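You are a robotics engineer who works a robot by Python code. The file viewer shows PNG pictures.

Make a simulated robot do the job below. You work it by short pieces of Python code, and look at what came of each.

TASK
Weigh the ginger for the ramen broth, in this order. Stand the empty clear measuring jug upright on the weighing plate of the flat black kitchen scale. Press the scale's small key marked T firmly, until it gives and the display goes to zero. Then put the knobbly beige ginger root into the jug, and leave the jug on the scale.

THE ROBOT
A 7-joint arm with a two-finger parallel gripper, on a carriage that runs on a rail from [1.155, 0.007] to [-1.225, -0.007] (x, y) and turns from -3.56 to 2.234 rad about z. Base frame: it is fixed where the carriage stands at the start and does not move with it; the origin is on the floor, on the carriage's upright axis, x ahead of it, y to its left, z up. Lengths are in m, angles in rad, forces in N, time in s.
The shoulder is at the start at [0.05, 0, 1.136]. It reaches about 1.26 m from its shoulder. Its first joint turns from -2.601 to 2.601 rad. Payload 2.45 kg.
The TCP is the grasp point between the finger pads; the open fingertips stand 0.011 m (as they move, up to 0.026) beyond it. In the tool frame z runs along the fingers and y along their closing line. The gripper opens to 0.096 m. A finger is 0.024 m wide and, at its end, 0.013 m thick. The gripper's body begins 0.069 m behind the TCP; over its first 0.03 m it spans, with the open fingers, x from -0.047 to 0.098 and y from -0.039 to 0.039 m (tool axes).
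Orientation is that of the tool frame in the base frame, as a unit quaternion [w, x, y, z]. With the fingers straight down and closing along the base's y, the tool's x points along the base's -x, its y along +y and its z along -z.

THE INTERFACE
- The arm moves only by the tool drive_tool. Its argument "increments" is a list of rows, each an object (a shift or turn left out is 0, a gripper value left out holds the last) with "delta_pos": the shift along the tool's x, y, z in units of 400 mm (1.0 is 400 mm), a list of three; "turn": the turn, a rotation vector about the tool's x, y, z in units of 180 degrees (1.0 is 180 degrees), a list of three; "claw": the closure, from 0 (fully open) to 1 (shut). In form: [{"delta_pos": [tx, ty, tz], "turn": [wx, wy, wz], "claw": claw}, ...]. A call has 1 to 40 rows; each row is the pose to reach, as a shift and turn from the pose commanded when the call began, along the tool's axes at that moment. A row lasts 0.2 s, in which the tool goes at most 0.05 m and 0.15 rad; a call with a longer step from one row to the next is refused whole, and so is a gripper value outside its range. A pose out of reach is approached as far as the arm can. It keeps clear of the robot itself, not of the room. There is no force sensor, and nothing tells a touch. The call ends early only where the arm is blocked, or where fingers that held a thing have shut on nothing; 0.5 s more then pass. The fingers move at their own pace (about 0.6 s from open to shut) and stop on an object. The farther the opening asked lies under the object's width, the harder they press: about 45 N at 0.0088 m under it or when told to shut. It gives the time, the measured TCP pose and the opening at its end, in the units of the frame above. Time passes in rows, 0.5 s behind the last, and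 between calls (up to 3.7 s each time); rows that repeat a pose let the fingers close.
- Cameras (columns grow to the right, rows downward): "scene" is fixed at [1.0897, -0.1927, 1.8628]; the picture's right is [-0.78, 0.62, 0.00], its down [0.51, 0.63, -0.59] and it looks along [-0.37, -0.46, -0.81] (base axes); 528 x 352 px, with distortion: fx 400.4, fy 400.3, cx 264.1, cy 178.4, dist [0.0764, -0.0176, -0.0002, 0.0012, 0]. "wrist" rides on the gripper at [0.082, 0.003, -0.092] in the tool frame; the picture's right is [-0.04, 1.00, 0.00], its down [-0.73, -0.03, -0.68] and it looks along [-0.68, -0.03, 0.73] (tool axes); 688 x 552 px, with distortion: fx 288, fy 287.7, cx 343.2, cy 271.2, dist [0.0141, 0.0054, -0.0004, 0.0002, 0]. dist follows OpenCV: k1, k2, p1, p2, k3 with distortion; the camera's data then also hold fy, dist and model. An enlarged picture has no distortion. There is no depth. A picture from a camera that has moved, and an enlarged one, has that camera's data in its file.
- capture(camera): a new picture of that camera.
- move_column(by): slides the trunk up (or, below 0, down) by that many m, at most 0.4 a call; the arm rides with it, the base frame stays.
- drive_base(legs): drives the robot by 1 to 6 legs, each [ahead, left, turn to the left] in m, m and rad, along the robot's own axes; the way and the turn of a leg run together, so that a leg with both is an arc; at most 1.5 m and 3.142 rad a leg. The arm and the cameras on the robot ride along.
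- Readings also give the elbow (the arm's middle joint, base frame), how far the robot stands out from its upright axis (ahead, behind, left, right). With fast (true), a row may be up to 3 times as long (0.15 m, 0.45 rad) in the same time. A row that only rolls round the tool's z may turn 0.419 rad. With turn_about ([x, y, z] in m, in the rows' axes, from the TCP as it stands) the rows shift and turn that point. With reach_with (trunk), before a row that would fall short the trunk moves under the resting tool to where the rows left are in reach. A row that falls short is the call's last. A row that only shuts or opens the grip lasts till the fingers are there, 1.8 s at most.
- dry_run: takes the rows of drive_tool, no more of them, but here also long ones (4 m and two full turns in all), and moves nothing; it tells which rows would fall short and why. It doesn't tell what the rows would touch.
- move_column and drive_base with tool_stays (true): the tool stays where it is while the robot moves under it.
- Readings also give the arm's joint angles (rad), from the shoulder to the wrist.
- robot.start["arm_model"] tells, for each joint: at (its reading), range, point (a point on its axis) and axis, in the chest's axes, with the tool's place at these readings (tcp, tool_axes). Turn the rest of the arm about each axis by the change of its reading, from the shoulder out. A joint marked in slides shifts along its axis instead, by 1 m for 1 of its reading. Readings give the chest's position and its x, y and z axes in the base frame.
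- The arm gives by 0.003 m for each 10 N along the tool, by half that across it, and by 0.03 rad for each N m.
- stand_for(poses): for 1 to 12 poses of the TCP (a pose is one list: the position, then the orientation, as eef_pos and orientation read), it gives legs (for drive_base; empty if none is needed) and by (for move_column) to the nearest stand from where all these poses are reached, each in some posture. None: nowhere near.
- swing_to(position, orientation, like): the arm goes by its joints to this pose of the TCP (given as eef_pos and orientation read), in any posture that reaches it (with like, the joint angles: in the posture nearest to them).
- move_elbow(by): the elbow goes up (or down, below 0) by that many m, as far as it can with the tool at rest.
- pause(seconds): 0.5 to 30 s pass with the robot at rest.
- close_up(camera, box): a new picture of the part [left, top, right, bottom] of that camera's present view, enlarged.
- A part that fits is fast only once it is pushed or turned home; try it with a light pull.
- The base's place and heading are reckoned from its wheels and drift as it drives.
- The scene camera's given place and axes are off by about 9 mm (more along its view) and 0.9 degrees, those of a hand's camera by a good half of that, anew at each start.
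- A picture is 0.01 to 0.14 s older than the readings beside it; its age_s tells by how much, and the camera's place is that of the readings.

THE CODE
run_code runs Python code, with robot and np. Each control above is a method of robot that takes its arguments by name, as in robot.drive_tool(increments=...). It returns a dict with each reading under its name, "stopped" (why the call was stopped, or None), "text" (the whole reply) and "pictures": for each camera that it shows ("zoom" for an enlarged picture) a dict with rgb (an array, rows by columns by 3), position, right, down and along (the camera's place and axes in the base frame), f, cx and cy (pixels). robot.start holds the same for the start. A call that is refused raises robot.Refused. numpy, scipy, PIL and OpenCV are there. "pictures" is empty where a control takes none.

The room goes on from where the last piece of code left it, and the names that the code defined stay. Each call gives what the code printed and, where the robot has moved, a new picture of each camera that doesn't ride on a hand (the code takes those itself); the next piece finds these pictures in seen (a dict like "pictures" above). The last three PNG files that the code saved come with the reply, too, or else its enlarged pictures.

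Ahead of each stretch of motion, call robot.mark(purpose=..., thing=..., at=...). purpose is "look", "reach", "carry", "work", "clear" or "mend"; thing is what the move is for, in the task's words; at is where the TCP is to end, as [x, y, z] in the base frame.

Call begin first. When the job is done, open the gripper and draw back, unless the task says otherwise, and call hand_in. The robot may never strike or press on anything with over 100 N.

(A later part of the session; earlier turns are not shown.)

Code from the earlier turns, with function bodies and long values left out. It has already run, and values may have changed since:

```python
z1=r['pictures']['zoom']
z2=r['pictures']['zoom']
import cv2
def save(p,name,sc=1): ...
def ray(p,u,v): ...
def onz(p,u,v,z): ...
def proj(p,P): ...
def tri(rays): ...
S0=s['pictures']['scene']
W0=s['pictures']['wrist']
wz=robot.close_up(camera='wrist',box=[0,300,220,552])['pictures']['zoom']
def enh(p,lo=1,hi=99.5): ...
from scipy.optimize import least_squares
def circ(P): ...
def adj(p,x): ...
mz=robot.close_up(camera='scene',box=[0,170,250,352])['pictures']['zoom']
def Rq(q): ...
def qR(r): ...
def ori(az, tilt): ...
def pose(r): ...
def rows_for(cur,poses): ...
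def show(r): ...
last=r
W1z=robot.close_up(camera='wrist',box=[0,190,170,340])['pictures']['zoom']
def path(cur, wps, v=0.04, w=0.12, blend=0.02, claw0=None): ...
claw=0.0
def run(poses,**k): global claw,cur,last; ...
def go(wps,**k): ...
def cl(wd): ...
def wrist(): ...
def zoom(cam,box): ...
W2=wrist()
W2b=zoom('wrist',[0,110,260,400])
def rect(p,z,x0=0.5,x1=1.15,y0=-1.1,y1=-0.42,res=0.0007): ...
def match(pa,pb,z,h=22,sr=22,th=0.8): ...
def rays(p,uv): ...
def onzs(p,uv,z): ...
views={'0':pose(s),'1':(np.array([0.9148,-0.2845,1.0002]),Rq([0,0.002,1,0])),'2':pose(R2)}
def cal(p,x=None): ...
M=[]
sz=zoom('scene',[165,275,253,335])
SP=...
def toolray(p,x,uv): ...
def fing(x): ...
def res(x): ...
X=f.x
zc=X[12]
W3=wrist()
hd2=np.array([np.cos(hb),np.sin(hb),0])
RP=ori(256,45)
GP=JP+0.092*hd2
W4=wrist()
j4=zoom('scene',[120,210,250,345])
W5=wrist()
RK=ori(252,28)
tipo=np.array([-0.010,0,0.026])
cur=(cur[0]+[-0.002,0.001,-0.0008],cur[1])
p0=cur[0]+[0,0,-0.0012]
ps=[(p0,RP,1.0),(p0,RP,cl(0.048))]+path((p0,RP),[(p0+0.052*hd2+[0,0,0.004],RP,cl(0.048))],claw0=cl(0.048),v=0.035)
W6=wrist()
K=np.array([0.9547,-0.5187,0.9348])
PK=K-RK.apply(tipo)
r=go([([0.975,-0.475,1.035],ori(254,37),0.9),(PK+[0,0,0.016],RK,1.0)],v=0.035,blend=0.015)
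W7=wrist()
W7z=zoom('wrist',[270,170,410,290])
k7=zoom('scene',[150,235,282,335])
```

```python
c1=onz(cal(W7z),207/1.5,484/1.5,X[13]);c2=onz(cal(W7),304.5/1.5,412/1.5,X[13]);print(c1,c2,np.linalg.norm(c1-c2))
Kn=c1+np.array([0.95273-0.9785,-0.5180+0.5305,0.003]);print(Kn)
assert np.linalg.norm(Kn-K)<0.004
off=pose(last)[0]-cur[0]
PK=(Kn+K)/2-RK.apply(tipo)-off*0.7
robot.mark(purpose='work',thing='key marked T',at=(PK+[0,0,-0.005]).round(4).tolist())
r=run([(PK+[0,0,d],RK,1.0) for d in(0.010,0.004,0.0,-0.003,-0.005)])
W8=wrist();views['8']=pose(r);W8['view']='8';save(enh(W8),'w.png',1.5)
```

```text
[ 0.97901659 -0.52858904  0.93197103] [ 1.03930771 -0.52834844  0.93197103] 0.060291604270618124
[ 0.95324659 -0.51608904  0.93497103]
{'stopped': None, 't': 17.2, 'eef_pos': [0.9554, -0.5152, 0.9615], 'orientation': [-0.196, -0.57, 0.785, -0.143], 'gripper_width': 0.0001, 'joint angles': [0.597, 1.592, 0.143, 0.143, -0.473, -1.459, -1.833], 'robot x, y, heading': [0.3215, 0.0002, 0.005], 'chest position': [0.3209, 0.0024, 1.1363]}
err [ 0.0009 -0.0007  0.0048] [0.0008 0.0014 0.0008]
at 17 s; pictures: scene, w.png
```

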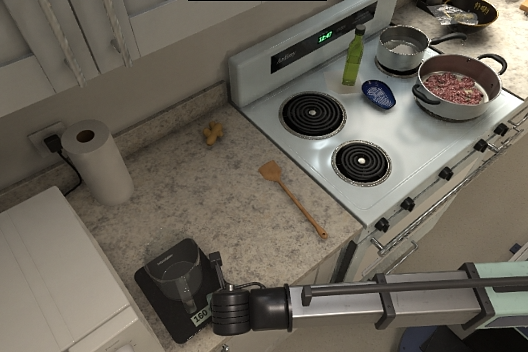

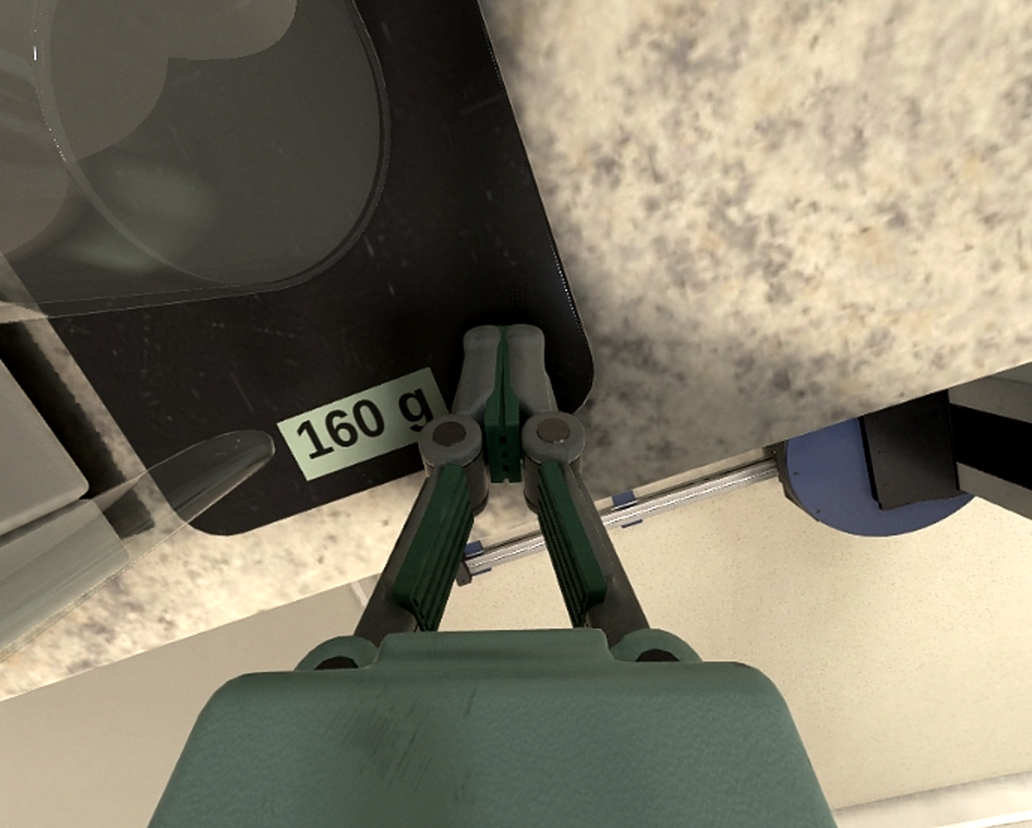

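```python
W8b=wrist();d=np.abs(cv2.GaussianBlur(W8b['rgb'][245:320,185:290].astype(float),(0,0),1.5)-cv2.GaussianBlur(W8['rgb'][245:320,185:290].astype(float),(0,0),1.5)).max();print(d)
if d<40:
    r=run([(PK+[0,0,-0.008],RK,1.0)])
W9=wrist();save(enh(W9),'w.png',1.5)
```

```text
1.3725960598646765
{'stopped': None, 't': 17.6, 'eef_pos': [0.9554, -0.5152, 0.9612], 'orientation': [-0.197, -0.57, 0.785, -0.143], 'gripper_width': 0.0001, 'joint angles': [0.597, 1.59, 0.143, 0.143, -0.473, -1.457, -1.831], 'robot x, y, heading': [0.3216, 0.0002, 0.005], 'chest position': [0.3207, 0.0026, 1.1363]}
err [ 0.0009 -0.0007  0.0075] [-0.0003  0.003   0.0005]
at 18 s; pictures: scene, w.png
```

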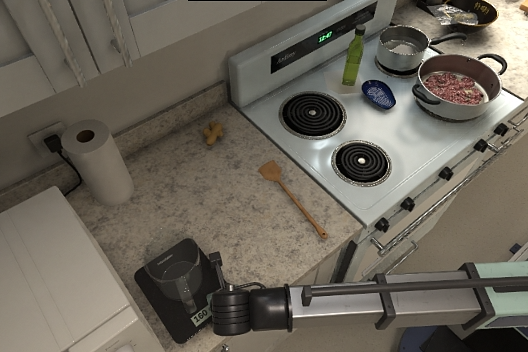

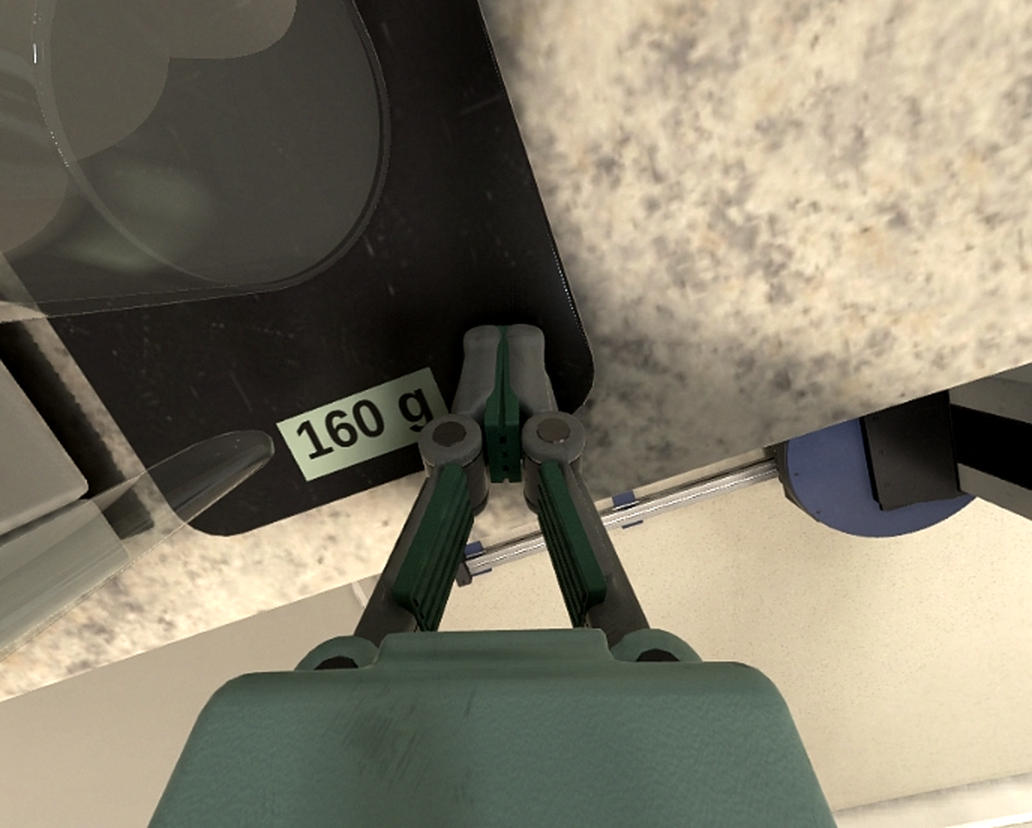

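```python
robot.mark(purpose='clear',thing='key marked T',at=(PK+[0,0,0.025]).round(4).tolist())
r=run([(PK+[0,0,d],RK,1.0) for d in(0.008,0.025)])
W10=wrist();save(enh(W10),'w.png',1.5)
```

```text
{'stopped': None, 't': 18.5, 'eef_pos': [0.9547, -0.5152, 0.9887], 'orientation': [-0.195, -0.57, 0.785, -0.142], 'gripper_width': 0.0001, 'joint angles': [0.599, 1.628, 0.143, 0.143, -0.468, -1.491, -1.852], 'robot x, y, heading': [0.3216, 0.0002, 0.005], 'chest position': [0.3214, 0.002, 1.136]}
err [ 0.0002 -0.0007  0.002 ] [ 0.0004 -0.0013  0.0007]
at 19 s; pictures: scene, w.png
```

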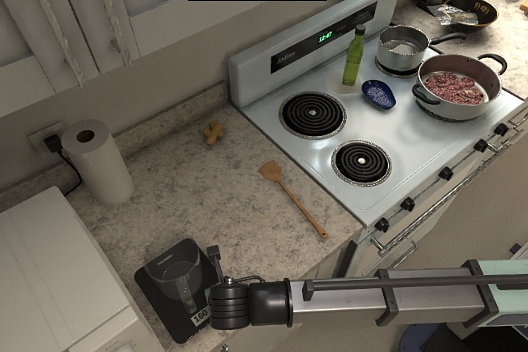

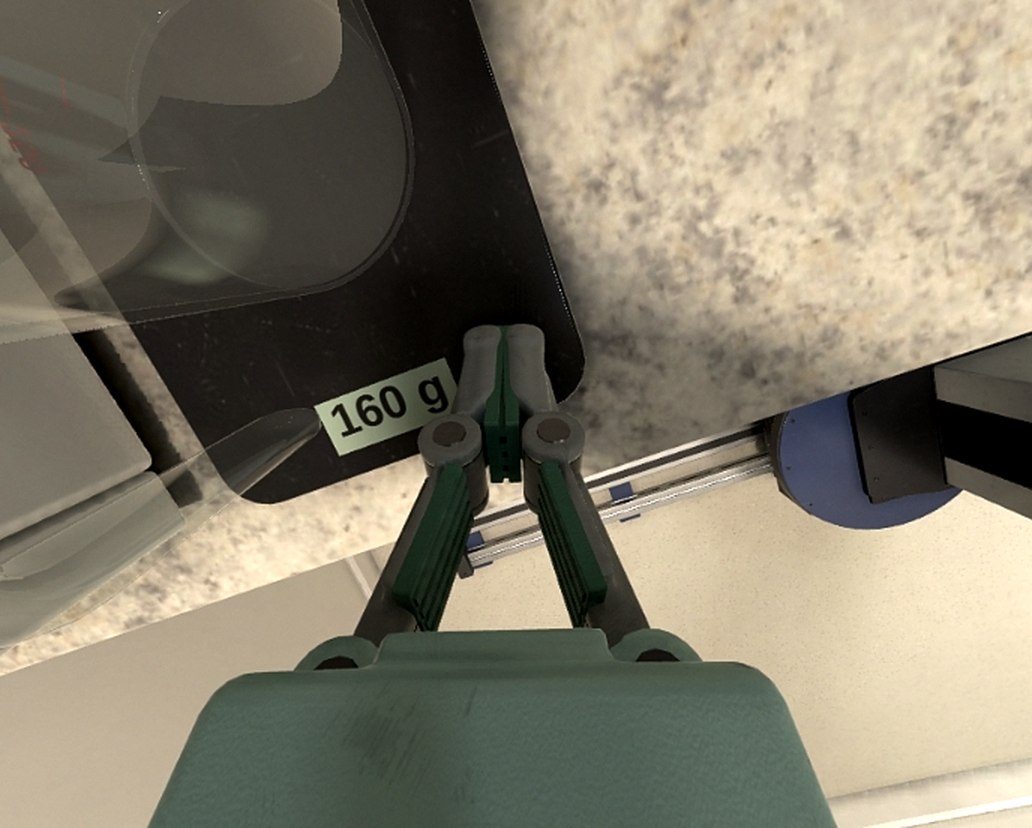

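```python
views['10']=pose(last);W10['view']='10'
W10z=zoom('wrist',[190,210,400,340]);W10z['view']='10'
for a,b in[(W3,W2),(W4,W2),(W5,W3),(W6,W3),(W7,W3),(W8,W3),(W10,W3),(W7,W5),(W8,W6),(W7,k7),(W5,j4),(W0,W3),(W8,W1z),(W7,wz)]:
    m=match(cal(a),cal(b),zc,sr=10);print(len(m),end=' ')
    if len(m):M.append((a,b,m))
def sub(p,u,v,w=3):
    g=cv2.cvtColor(p['rgb'],cv2.COLOR_RGB2GRAY)
    c=cv2.cornerSubPix(g,np.array([[[u,v]]],'f4'),(w,w),(-1,-1),(3,40,0.01))[0,0]
    if np.hypot(c[0]-u,c[1]-v)>2.5:print('far',u,v,c);return (p,u,v)
    return (p,float(c[0]),float(c[1]))
def sp(L):return [sub(p,(u+.5)/k-.5,(v+.5)/k-.5) for p,u,v,k in L]
SP=[sp([(W2b,418,693,1.6),(W1z,295,507,1),(sz,389,637,2.5),(W3,107,758,1.8),(W6,497,332,1.5),(W7,304.5,412,1.5),(W8,276,424,1.5),(W10,315,405,1.5)]),
 sp([(W2b,445,761,1.6),(W1z,389,504,1),(sz,474,759,2.5),(W3,124,811,1.8),(W6,507,370,1.5),(W7,332,463,1.5),(W8,307,480,1.5),(W10,341,455,1.5)]),
 sp([(W1z,103,338,1),(sz,707,398,2.5),(W3,245,705,1.8),(W6,597,304,1.5),(W7z,207,484,1.5),(W8,429,367,1.5),(W10,446,358,1.5)]),
 sp([(W1z,213,334,1),(sz,792,513,2.5),(W3,262,758,1.8)]),SP[4]]
X=np.r_[X,np.zeros(14+6*len(views)-len(X))]
f=least_squares(res,X,x_scale=0.001,max_nfev=25);X=f.x;np.set_printoptions(suppress=True,linewidth=150);print(X[:14].round(4),f.cost);print(X[14:].reshape(-1,6).round(4))
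print(np.hstack(fing(X)).round(4))
for L in SP: 
    Q,e=tri([ray(cal(p),u,v) for p,u,v in L]);print(Q.round(4),np.round(e,4))
Q,e=tri([ray(cal(W1z),48,255),ray(cal(z2),372,207),ray(cal(W3),304/1.8,712/1.8),ray(cal(W4),769/1.8,476/1.8),ray(cal(W5),650/1.5,397/1.5)]);print('T',Q.round(4),np.round(e,4))
print('key rim',circ(onzs(cal(sz),np.array([(825,360),(878,303),(931,352),(880,408),(840,394),(915,391)])/2.5,X[13]+.002)))
for t in([-.012,0,.026],[.012,0,.026]):print((views['8'][0]+views['8'][1].apply(t)).round(4))
save(enh(W10z),'a.png',1.5)
a=W1z['rgb'][170:320,0:170].astype(float);save((np.clip(a/110,0,1)**.8*255).astype('u1'),'b.png',6)
```

```text
128 50 16 11 0 0 0 28 22 16 65 14 0 5 [-0.0023  0.0041  0.001  -0.0008 -0.0053  0.0099 -0.0056 -0.0051 -0.005   0.0029  0.0018 -0.0004  0.9136  0.9324] 82.75508901645918
[[ 0.0017  0.0002  0.0012  0.0003  0.0001 -0.0002]
 [-0.     -0.0002  0.0003  0.0002  0.0001  0.0001]
 [ 0.0007 -0.0001 -0.0012  0.0007  0.0004  0.0007]
 [ 0.0001  0.0002  0.0005  0.0001 -0.0008 -0.0014]
 [ 0.0005  0.001  -0.0005 -0.0005  0.0007  0.0005]
 [ 0.      0.0005 -0.0008 -0.0007  0.0002  0.0003]
 [ 0.0004  0.0005  0.     -0.0004  0.0007  0.0003]
 [-0.0006  0.     -0.0001 -0.0002 -0.0011 -0.0006]
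 [-0.0003 -0.0002  0.0004  0.0004 -0.0004  0.0001]
 [ 0.0001 -0.0001  0.      0.0001  0.0001  0.0001]]
[[ 0.0092 -0.0325  0.0219  0.0096  0.0325  0.022 ]
 [-0.0143 -0.0325  0.0213 -0.0141  0.0325  0.0219]
 [ 0.0117 -0.0325 -0.0227  0.0138  0.0325 -0.0238]
 [-0.0109 -0.0325 -0.0223 -0.0079  0.0325 -0.0242]
 [ 0.0128 -0.0435 -0.0264  0.0141  0.0435 -0.0269]
 [ 0.012  -0.017  -0.0647  0.0082  0.017  -0.0633]]
[ 1.0388 -0.5297  0.9323] [0.0002 0.0002 0.0003 0.0003 0.0002 0.0003 0.0002 0.0001]
[ 1.0384 -0.5057  0.9323] [0.0001 0.0001 0.0004 0.0001 0.0003 0.0004 0.0002 0.0001]
[ 0.979  -0.5302  0.9322] [0.0001 0.0003 0.0002 0.0004 0.0005 0.0002 0.    ]
[ 0.9787 -0.5062  0.9322] [0.0001 0.0003 0.0002]
[ 1.0104 -0.6929  0.9323] [0.0001 0.0004 0.0004]
T [ 0.954  -0.5183  0.935 ] [0.0002 0.0006 0.0002 0.0005 0.0002]
key rim (array([ 0.95388533, -0.51745234]), np.float64(0.00846693358673374))
[ 0.9549 -0.5168  0.9329]
[ 0.9484 -0.5369  0.9442]
at 19 s; pictures: a.png, b.png
```

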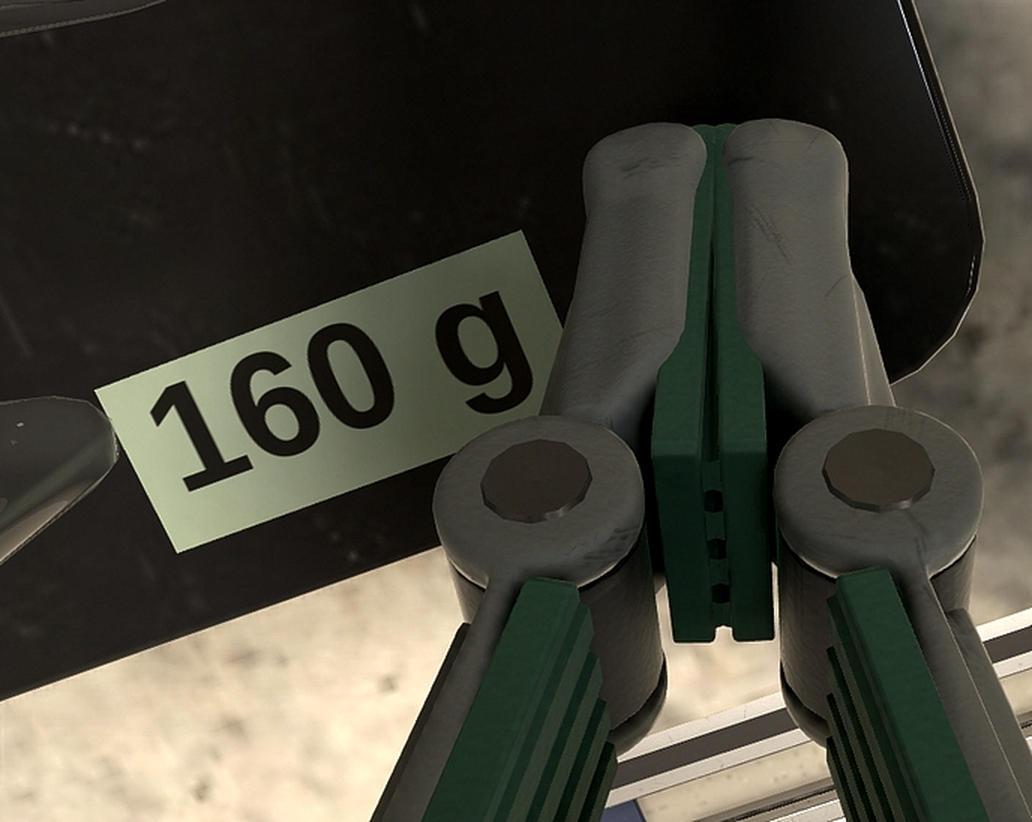

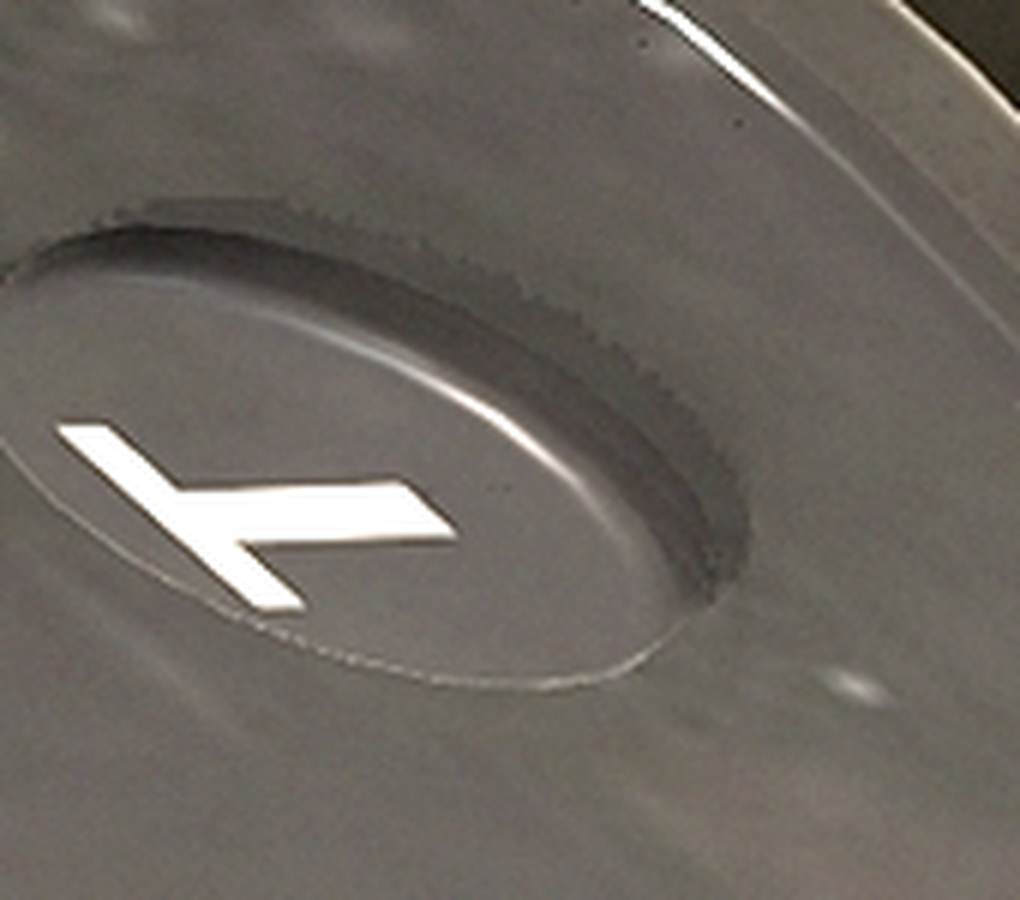

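```python
r=robot.pause(seconds=1.2);show(r)
save(enh(zoom('wrist',[190,210,400,340])),'a.png',1)
```

```text
{'stopped': None, 't': 19.7, 'eef_pos': [0.9546, -0.5152, 0.9887], 'orientation': [-0.196, -0.571, 0.785, -0.142], 'gripper_width': 0.0001, 'joint angles': [0.599, 1.628, 0.143, 0.143, -0.469, -1.491, -1.852], 'robot x, y, heading': [0.3216, 0.0002, 0.005], 'chest position': [0.3211, 0.0007, 1.1369]}
at 20 s; pictures: scene, a.png
```

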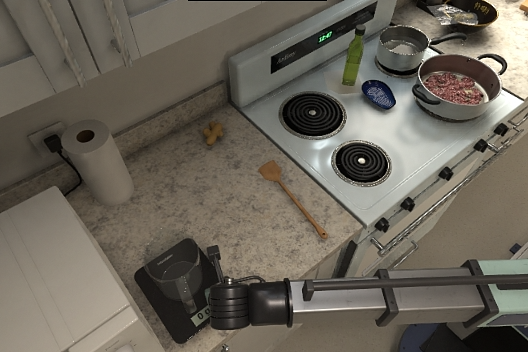

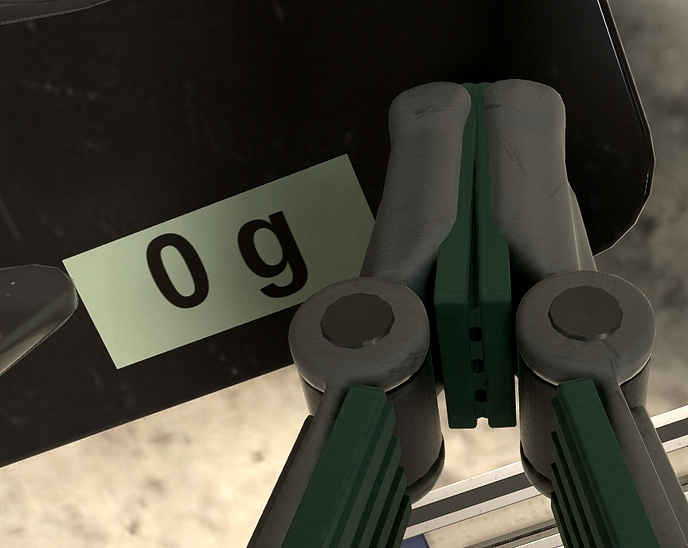

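```python
zc=X[12]
g1=zoom('scene',[170,100,258,160])
def topview(p,z,x0,x1,y0,y1,res=0.0002):
    A,u,v,m=rect(cal(p),z,x0,x1,y0,y1,res);im=cv2.remap(enh(p),u,v,cv2.INTER_CUBIC)[:,::-1].copy()
    for x in np.arange(np.ceil(x0*50)/50,x1,0.02):
        c=int((x1-x)/res);cv2.line(im,(c,0),(c,im.shape[0]),(0,255,255),1);cv2.putText(im,'%.2f'%x,(c+2,14),0,0.5,(255,255,0),1)
    for y in np.arange(np.ceil(y0*50)/50,y1,0.02):
        c=int((y-y0)/res);cv2.line(im,(0,c),(im.shape[1],c),(0,255,255),1);cv2.putText(im,'%.2f'%y,(2,c-2),0,0.5,(255,255,0),1)
    return im
save(topview(g1,zc+0.012,0.58,0.76,-1.06,-0.89),'a.png')
Sc=cal(S0)
print('roll base',circ(onzs(cal(mz),np.array([(375,118),(400,135),(435,140),(480,127),(512,95),(522,60)])/2,zc)))
for z in(1.13,1.15,1.17):print(onz(Sc,213/2.5,340/2.5,z).round(3))
print('wall',[onz(Sc,u/2.5,v/2.5,zc).round(3) for u,v in[(320,392),(565,262)]])
print('jug bottom',circ(onzs(cal(k7),np.array([(185,465),(230,500),(290,512),(420,468),(460,410),(472,350)])/2.2,X[13]+.002)))
print('jug top',circ(onzs(cal(k7),np.array([(7,190),(25,275),(90,337),(190,362),(310,332),(400,262),(445,170),(425,55)])/2.2,X[13]+.144)))
```

```text
roll base (array([ 1.01252587, -0.98439263]), np.float64(0.05593103225415527))
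[ 1.011 -0.997  1.13 ]
[ 1.014 -0.975  1.15 ]
[ 1.016 -0.954  1.17 ]
wall [array([ 0.924, -1.07 ,  0.914]), array([ 0.557, -1.071,  0.914])]
jug bottom (array([ 1.007317  , -0.61606462]), np.float64(0.048412229515457914))
jug top (array([ 1.00740638, -0.6189775 ]), np.float64(0.0598006970442355))
at 20 s; pictures: a.png
```

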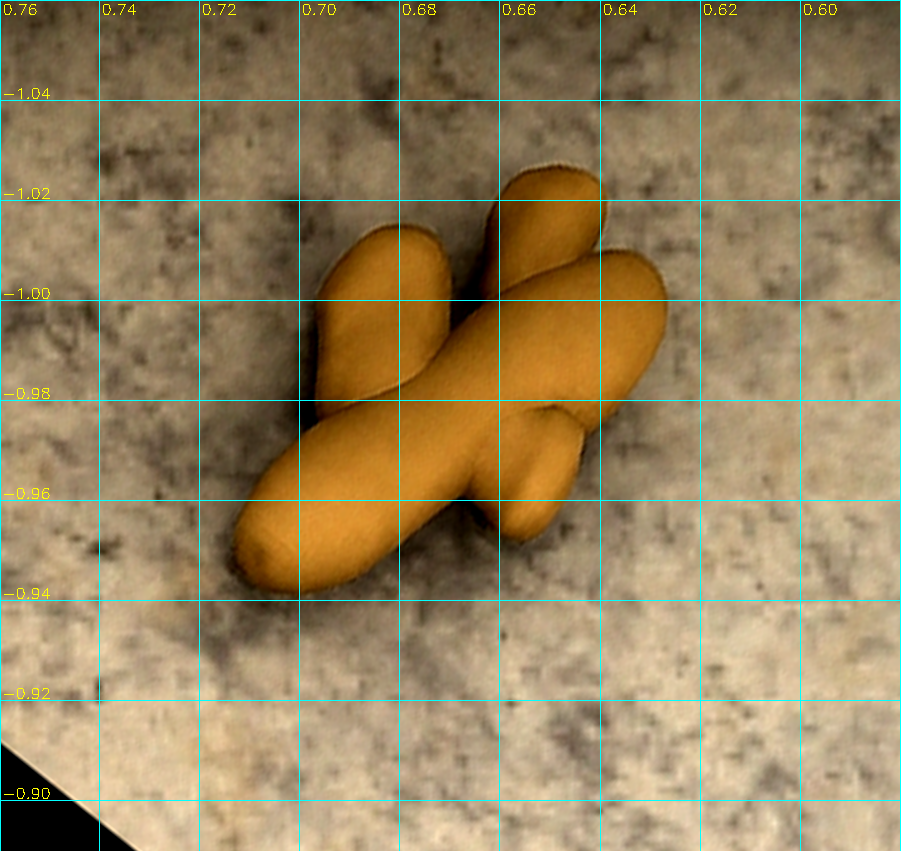

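```python
JP=np.array([1.0073,-0.6175,X[13]]);RIM=X[13]+0.144
def clear(poses):
    out={}
    for p,r_,c in poses:
        W=p+r_.apply([0,0,-.2166]);sh=np.array([.371,0.0015,1.136])
        S_=[(p+r_.apply(t),rad) for t,rad in[([0,0,0],.035),([0,0,-.04],.05),([0,0,-.09],.048),([0,0,-.14],.055),([.083,0,-.093],.022),([-.055,0,-.12],.028)]]+[(W+(sh-W)*k,.075) for k in np.linspace(0,.7,15)]
        for n,(c2,rad,top_) in dict(jug=(JP[:2],.061,RIM),handle=(JP[:2]+.09*hd2[:2],.014,RIM-.005),roll=(np.array([1.012,-.984]),.057,1.15)).items():
            d=min(np.hypot(max(0,np.linalg.norm(q[:2]-c2)-rad),max(0,q[2]-top_))-rr for q,rr in S_);out.setdefault(n,[]).append(round(float(d),3))
    return out
ga=np.radians(214.4);gd=np.array([np.cos(ga),np.sin(ga),0]);RGi=ori(214.4,55)
GG=np.array([0.711,-0.948,zc+0.027])+0.003*gd
pre=GG-0.03*gd+[0,0,0.05]
cur=(cur[0]+[0,-0.0005,0.001],cur[1])
ps=path(cur,[([0.80,-0.55,1.03],ori(241,34),0.8),(pre,RGi,cl(0.052))],claw0=1.0,blend=0.05,v=0.044)
c=clear(ps);print(c);d=robot.dry_run(increments=rows_for(cur,ps))['text'];print(d)
if min(min(v) for v in c.values())>0.012 and 'every row' in d:
    robot.mark(purpose='reach',thing='ginger root',at=GG.round(4).tolist())
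    r=run(ps)
    W11=wrist();views['11']=pose(r);W11['view']='11';save(enh(W11),'w.png',1.5)
```

```text
{'jug': [0.022, 0.033, 0.053, 0.073, 0.086, 0.084, 0.072, 0.059, 0.046, 0.039, 0.043, 0.056, 0.071, 0.083, 0.091], 'handle': [0.025, 0.052, 0.084, 0.11, 0.126, 0.123, 0.115, 0.112, 0.117, 0.13, 0.146, 0.163, 0.181, 0.194, 0.201], 'roll': [0.367, 0.37, 0.375, 0.376, 0.365, 0.343, 0.314, 0.283, 0.253, 0.226, 0.188, 0.15, 0.112, 0.083, 0.069]}
every row is in reach
{'stopped': None, 't': 23.2, 'eef_pos': [0.7365, -0.9347, 0.9878], 'orientation': [-0.441, -0.263, 0.847, -0.137], 'gripper_width': 0.052, 'joint angles': [1.021, 1.546, 0.26, 0.26, -0.96, -1.515, -1.581], 'robot x, y, heading': [0.3216, 0.0002, 0.005], 'chest position': [0.3211, 0.0007, 1.1369]}
err [ 0.0032 -0.002  -0.0028] [ 0.0015  0.0002 -0.0009]
at 23 s; pictures: scene, w.png
```

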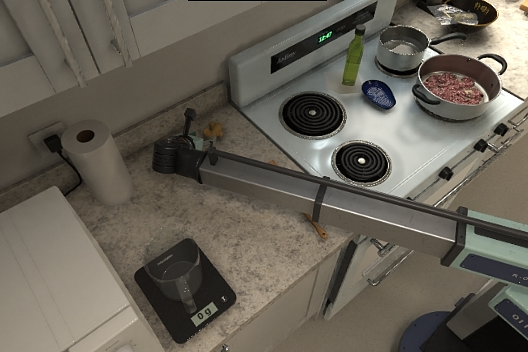

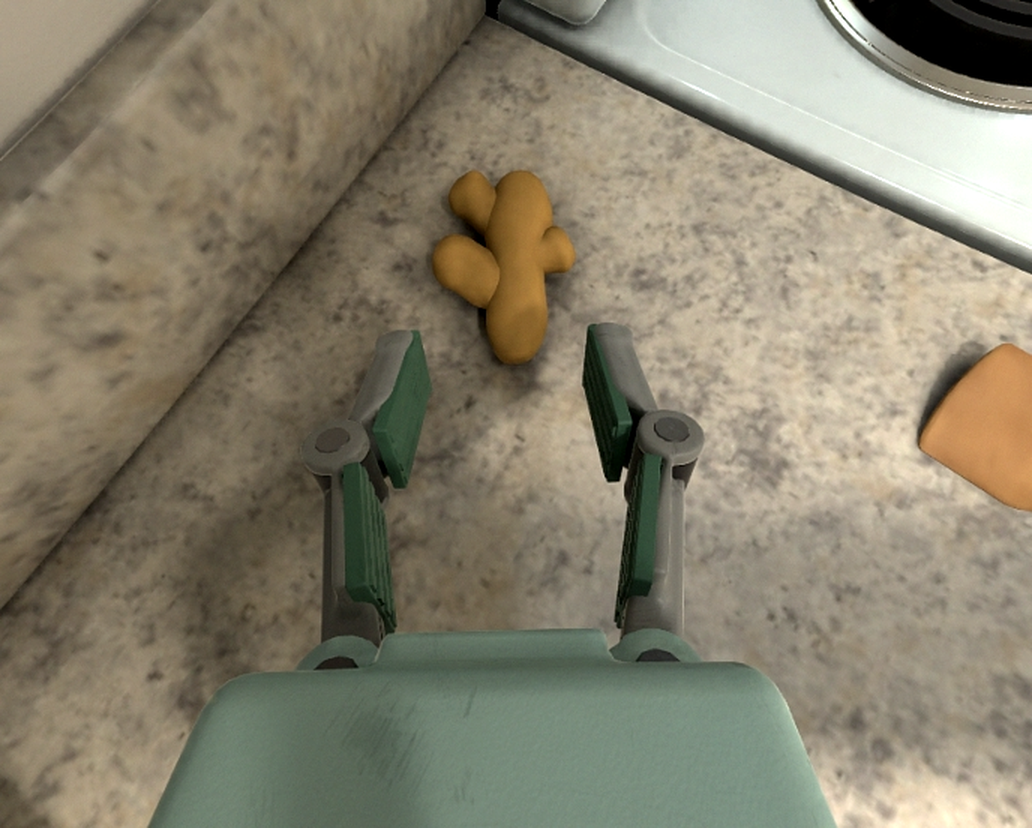

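```python
W11z=zoom('wrist',[250,100,430,255]);W11z['view']='11'
g2=zoom('scene',[160,90,300,200])
for a,b in[(g1,W11),(g1,W11z),(z1,W11),(S0,W11)]:
    m=match(cal(a),cal(b),zc,sr=14)
    if len(m):
        Q=onzs(cal(a),m[:,0],zc);m=m[(np.linalg.norm(Q[:,:2]-[.67,-.985],axis=1)>.07)]
    print(len(m))
    if len(m):M.append((a,b,m));print(np.median(onzs(cal(a),m[:,0],zc)-onzs(cal(b),m[:,1],zc),0))
X=np.r_[X,np.zeros(14+6*len(views)-len(X))]
f=least_squares(res,X,x_scale=0.001,max_nfev=15);X=f.x;print(X[:14].round(4),f.cost,X[-6:].round(4));zc=X[12]
save(topview(W11z,zc+0.013,0.58,0.76,-1.06,-0.89),'a.png');save(topview(g1,zc+0.013,0.58,0.76,-1.06,-0.89),'b.png');save(enh(W11z),'c.png',1.3)
```

```text
21
[0.00211258 0.00284471 0.        ]
0
37
[0.00281866 0.00283038 0.        ]
66
[0.00211826 0.00143305 0.        ]
[-0.0021  0.0053 -0.      0.0007 -0.0052  0.0118 -0.0064 -0.006  -0.0046  0.0036  0.0017 -0.0008  0.9138  0.9326] 118.36815121601097 [ 0.001  -0.0011 -0.0016  0.0011  0.0004  0.0006]
at 23 s; pictures: a.png, b.png, c.png
```

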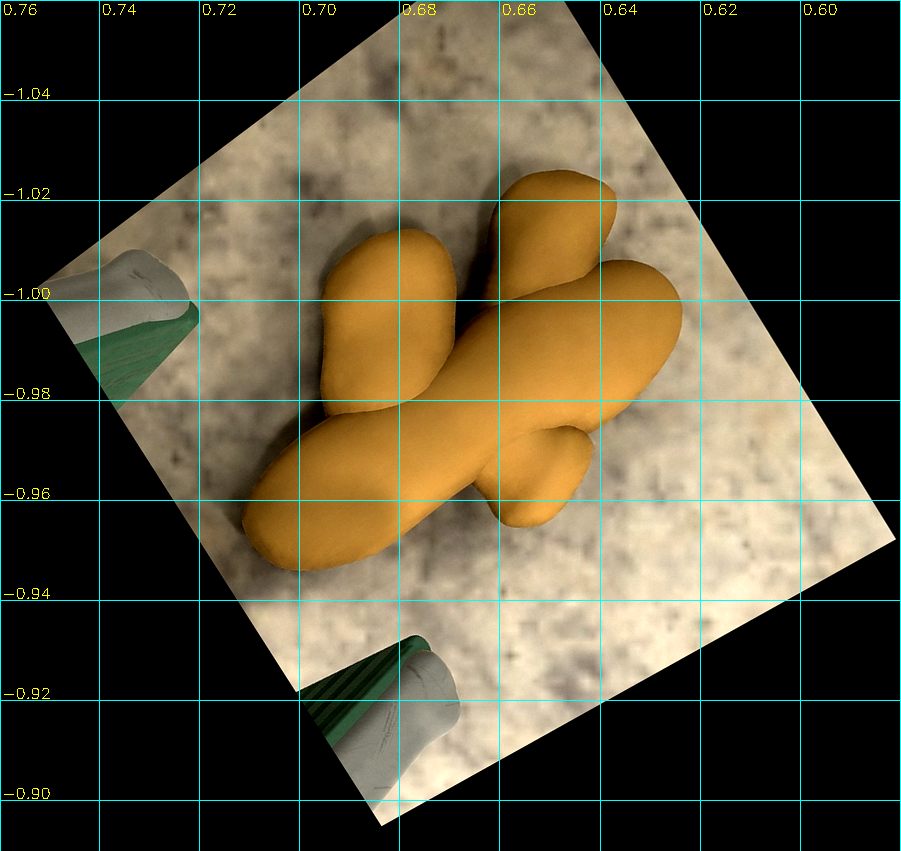

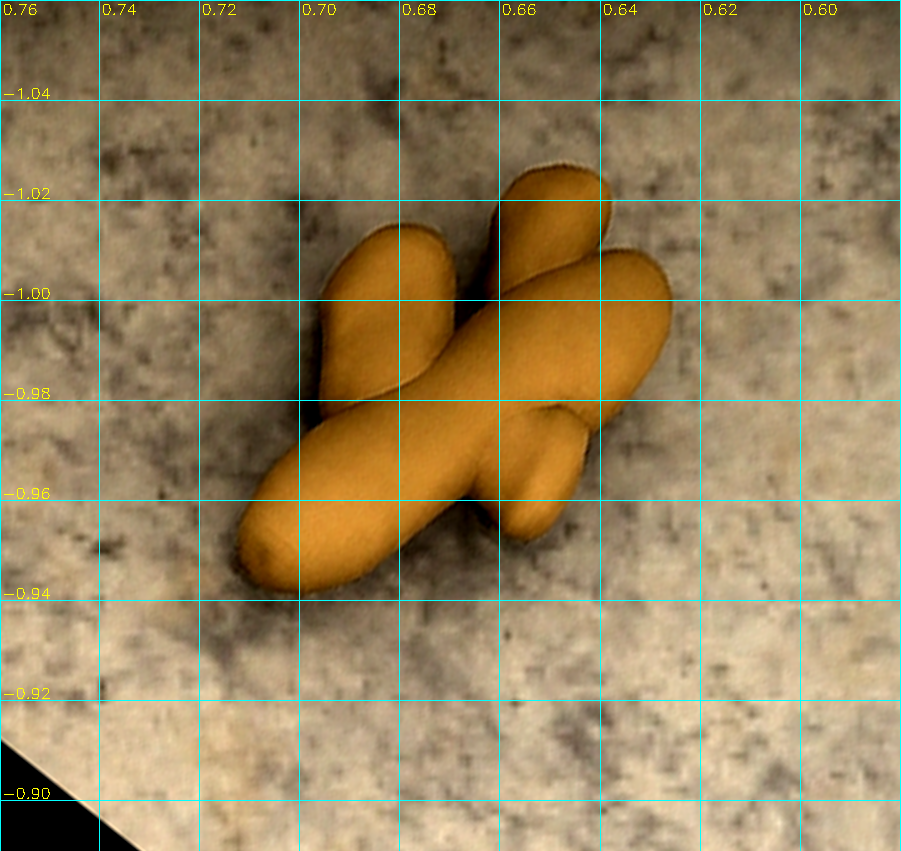

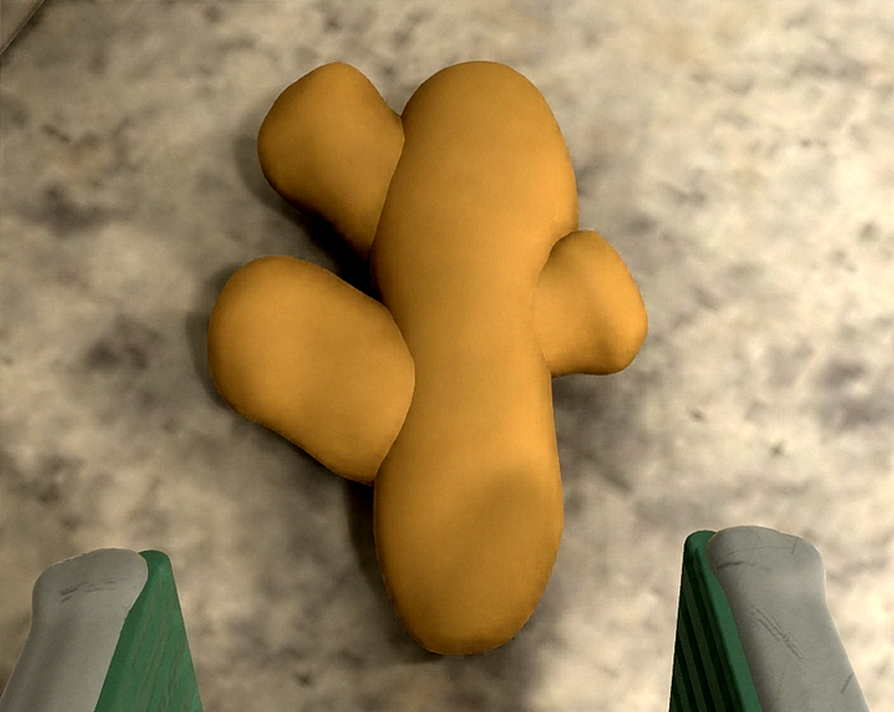

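```python
GG=np.array([0.7056,-0.9540,zc+0.0268])
cur=(pose(last)[0]+[-0.0005,0,0],cur[1])
robot.mark(purpose='reach',thing='ginger root',at=GG.round(4).tolist())
r=go([(GG,RGi,cl(0.046))],v=0.022)
W12=wrist();views['12']=pose(r);W12['view']='12';save(enh(W12),'w.png',1.5)
W12z=zoom('wrist',[240,130,440,310]);W12z['view']='12';save(enh(W12z),'a.png',1.4)
```

```text
{'stopped': None, 't': 24.7, 'eef_pos': [0.7058, -0.9539, 0.943], 'orientation': [-0.442, -0.262, 0.847, -0.136], 'gripper_width': 0.0451, 'joint angles': [1.056, 1.499, 0.262, 0.262, -0.965, -1.459, -1.562], 'robot x, y, heading': [0.3216, 0.0002, 0.005], 'chest position': [0.3211, 0.0007, 1.1369]}
err [0.0002 0.0001 0.0024] [-0.0016  0.0016 -0.0004]
at 25 s; pictures: scene, w.png, a.png
```

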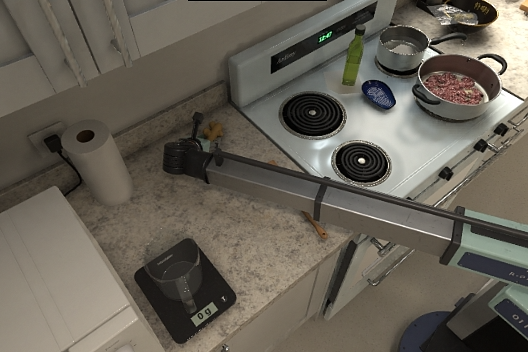

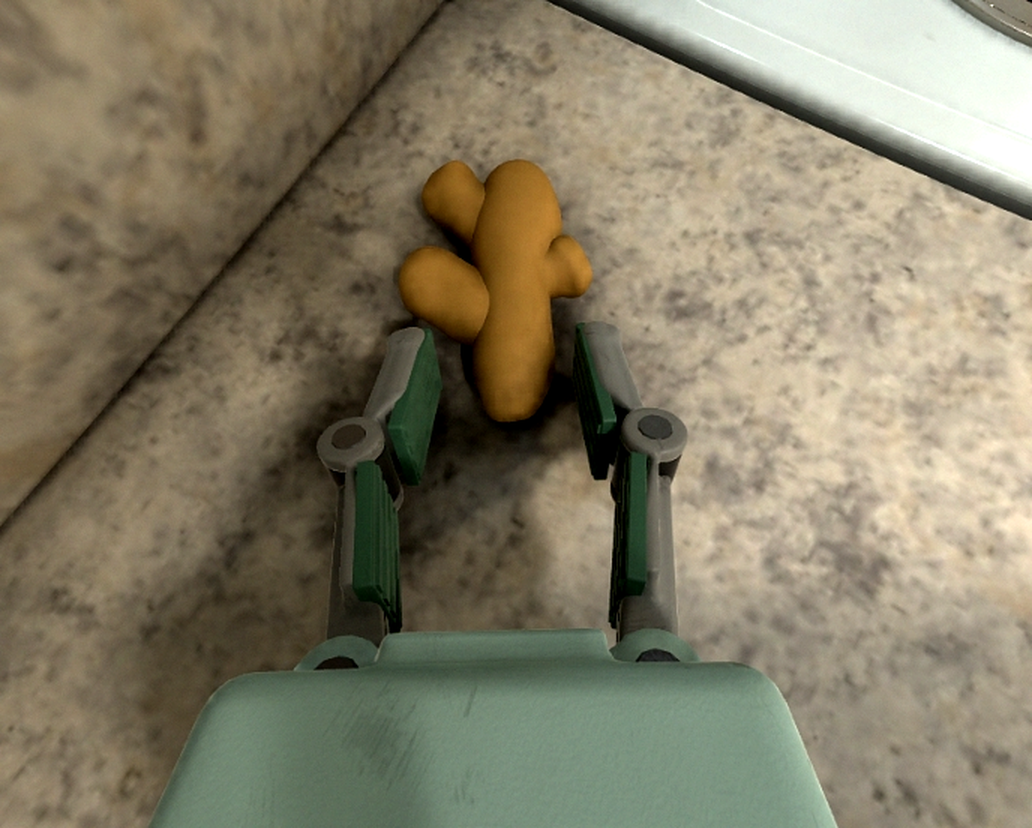

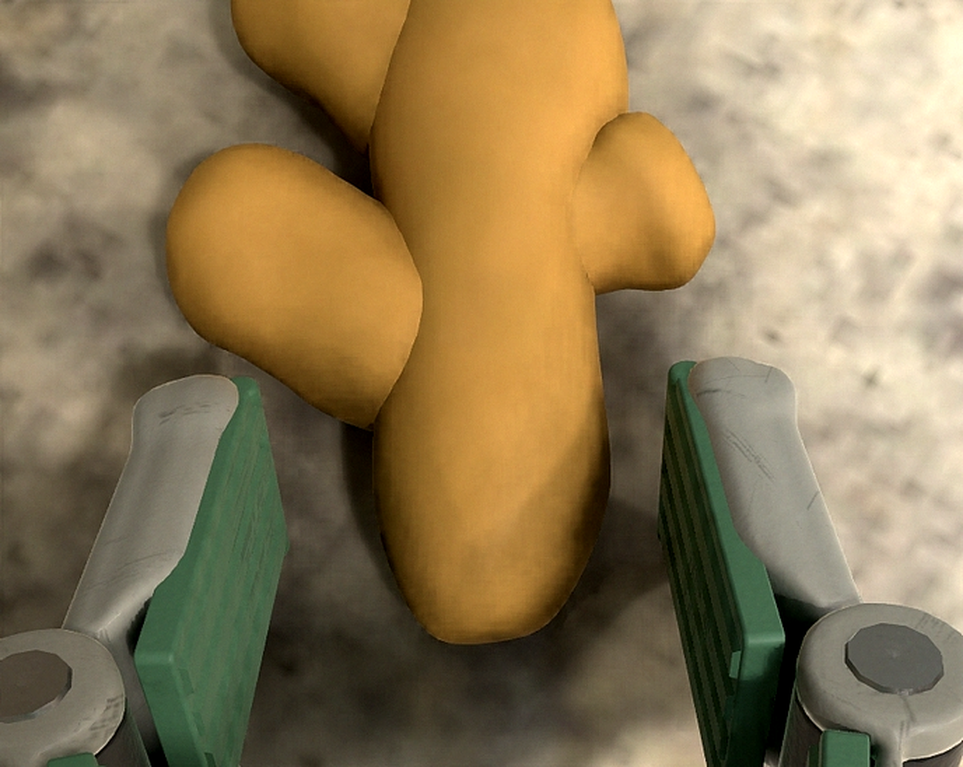

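```python
m=match(cal(W11),cal(W12),zc,sr=10);Q=onzs(cal(W11),m[:,0],zc);m=m[(np.linalg.norm(Q[:,:2]-[.67,-.985],axis=1)>.07)]
for z in(.908,.911,.914,.917,.92):
    d=onzs(cal(W11),m[:,0],z)-onzs(cal(W12),m[:,1],z);print(z,len(m),np.median(np.linalg.norm(d-np.median(d,0),axis=1)).round(5))
GG2=cur[0]+0.0035*gd+RGi.apply([0,0.002,0])+[0,0,-0.0024]
robot.mark(purpose='reach',thing='ginger root',at=(GG2+[0,0,.0024]).round(4).tolist())
r=run([(GG2,RGi,cl(0.040)),(GG2,RGi,cl(0.017))])
W13=wrist();views['13']=pose(r);W13['view']='13';save(enh(W13),'w.png',1.5)
W13z=zoom('wrist',[220,90,460,290]);W13z['view']='13';save(enh(W13z),'a.png',1.4)
```

```text
0.908 37 0.00033
0.911 37 0.00036
0.914 37 0.00072
0.917 37 0.00095
0.92 37 0.0012
{'stopped': None, 't': 25.9, 'eef_pos': [0.7008, -0.9524, 0.9409], 'orientation': [-0.443, -0.262, 0.846, -0.139], 'gripper_width': 0.0244, 'joint angles': [1.059, 1.497, 0.26, 0.26, -0.97, -1.454, -1.56], 'robot x, y, heading': [0.3216, 0.0002, 0.005], 'chest position': [0.321, 0.0009, 1.1369]}
err [-0.0008  0.0019  0.0027] [0.0033 0.0058 0.0014]
at 26 s; pictures: scene, w.png, a.png
```

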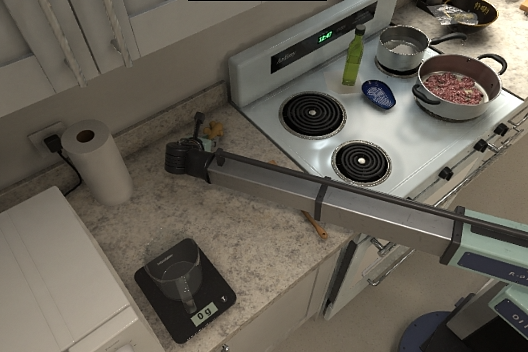

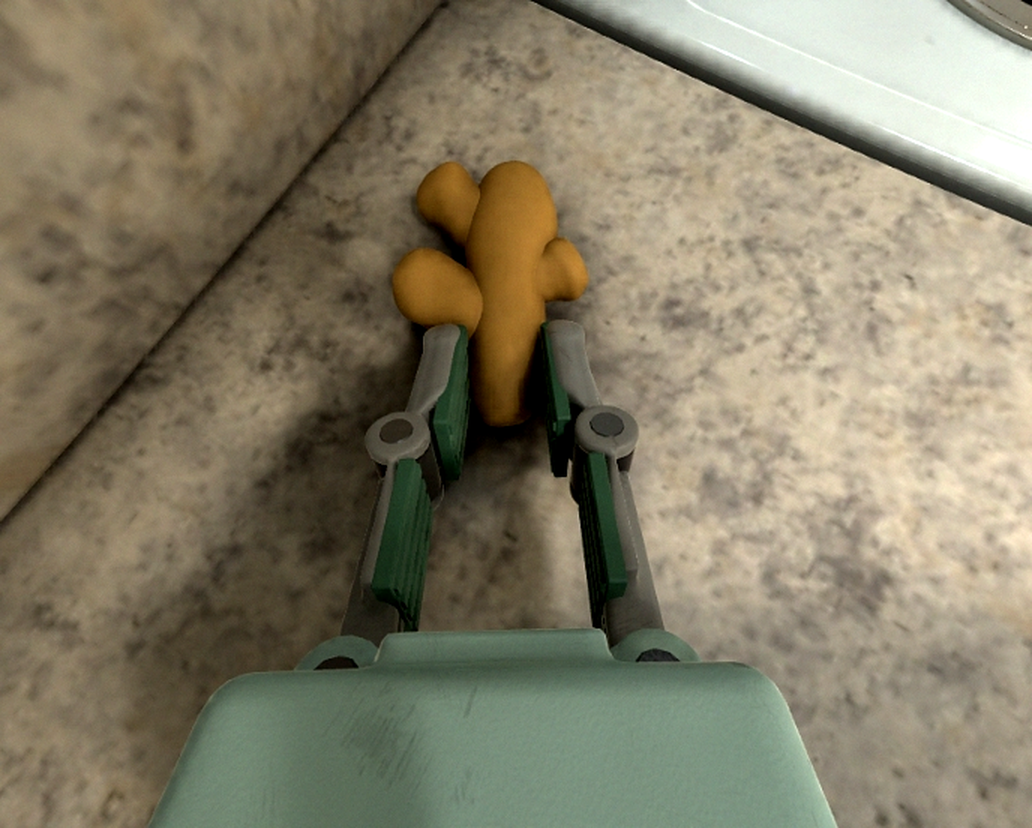

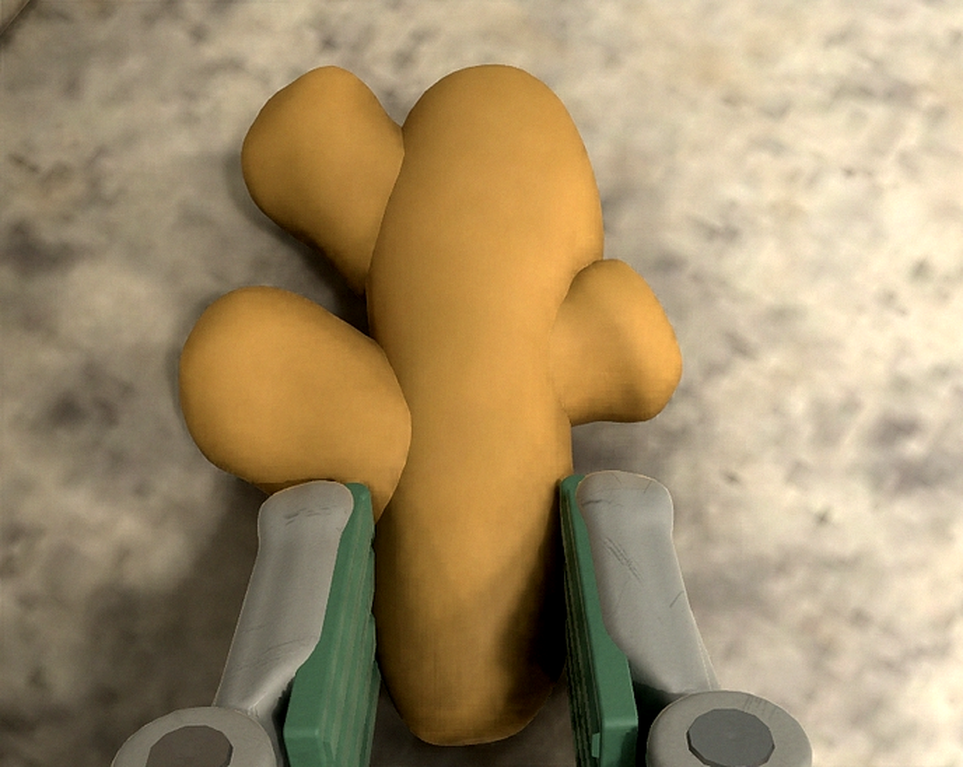

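```python
robot.mark(purpose='carry',thing='ginger root',at=[1.015,-0.61,1.025])
r=go([(cur[0]+[0.008,0.015,0.04],RGi,claw)],v=0.022)
W14=wrist();views['14']=pose(r);W14['view']='14'
W14z=zoom('wrist',[220,90,460,290]);W14z['view']='14';save(enh(W14z),'a.png',1.4)
g3=zoom('scene',[150,85,270,175]);save(enh(g3),'b.png',2)
```

```text
{'stopped': None, 't': 27.3, 'eef_pos': [0.709, -0.9384, 0.9794], 'orientation': [-0.441, -0.263, 0.847, -0.138], 'gripper_width': 0.0241, 'joint angles': [1.047, 1.538, 0.255, 0.255, -0.963, -1.489, -1.587], 'robot x, y, heading': [0.3216, 0.0002, 0.005], 'chest position': [0.3211, 0.0006, 1.1369]}
err [-0.0006  0.0009  0.0012] [ 0.0032  0.0007 -0.0001]
at 27 s; pictures: scene, a.png, b.png
```

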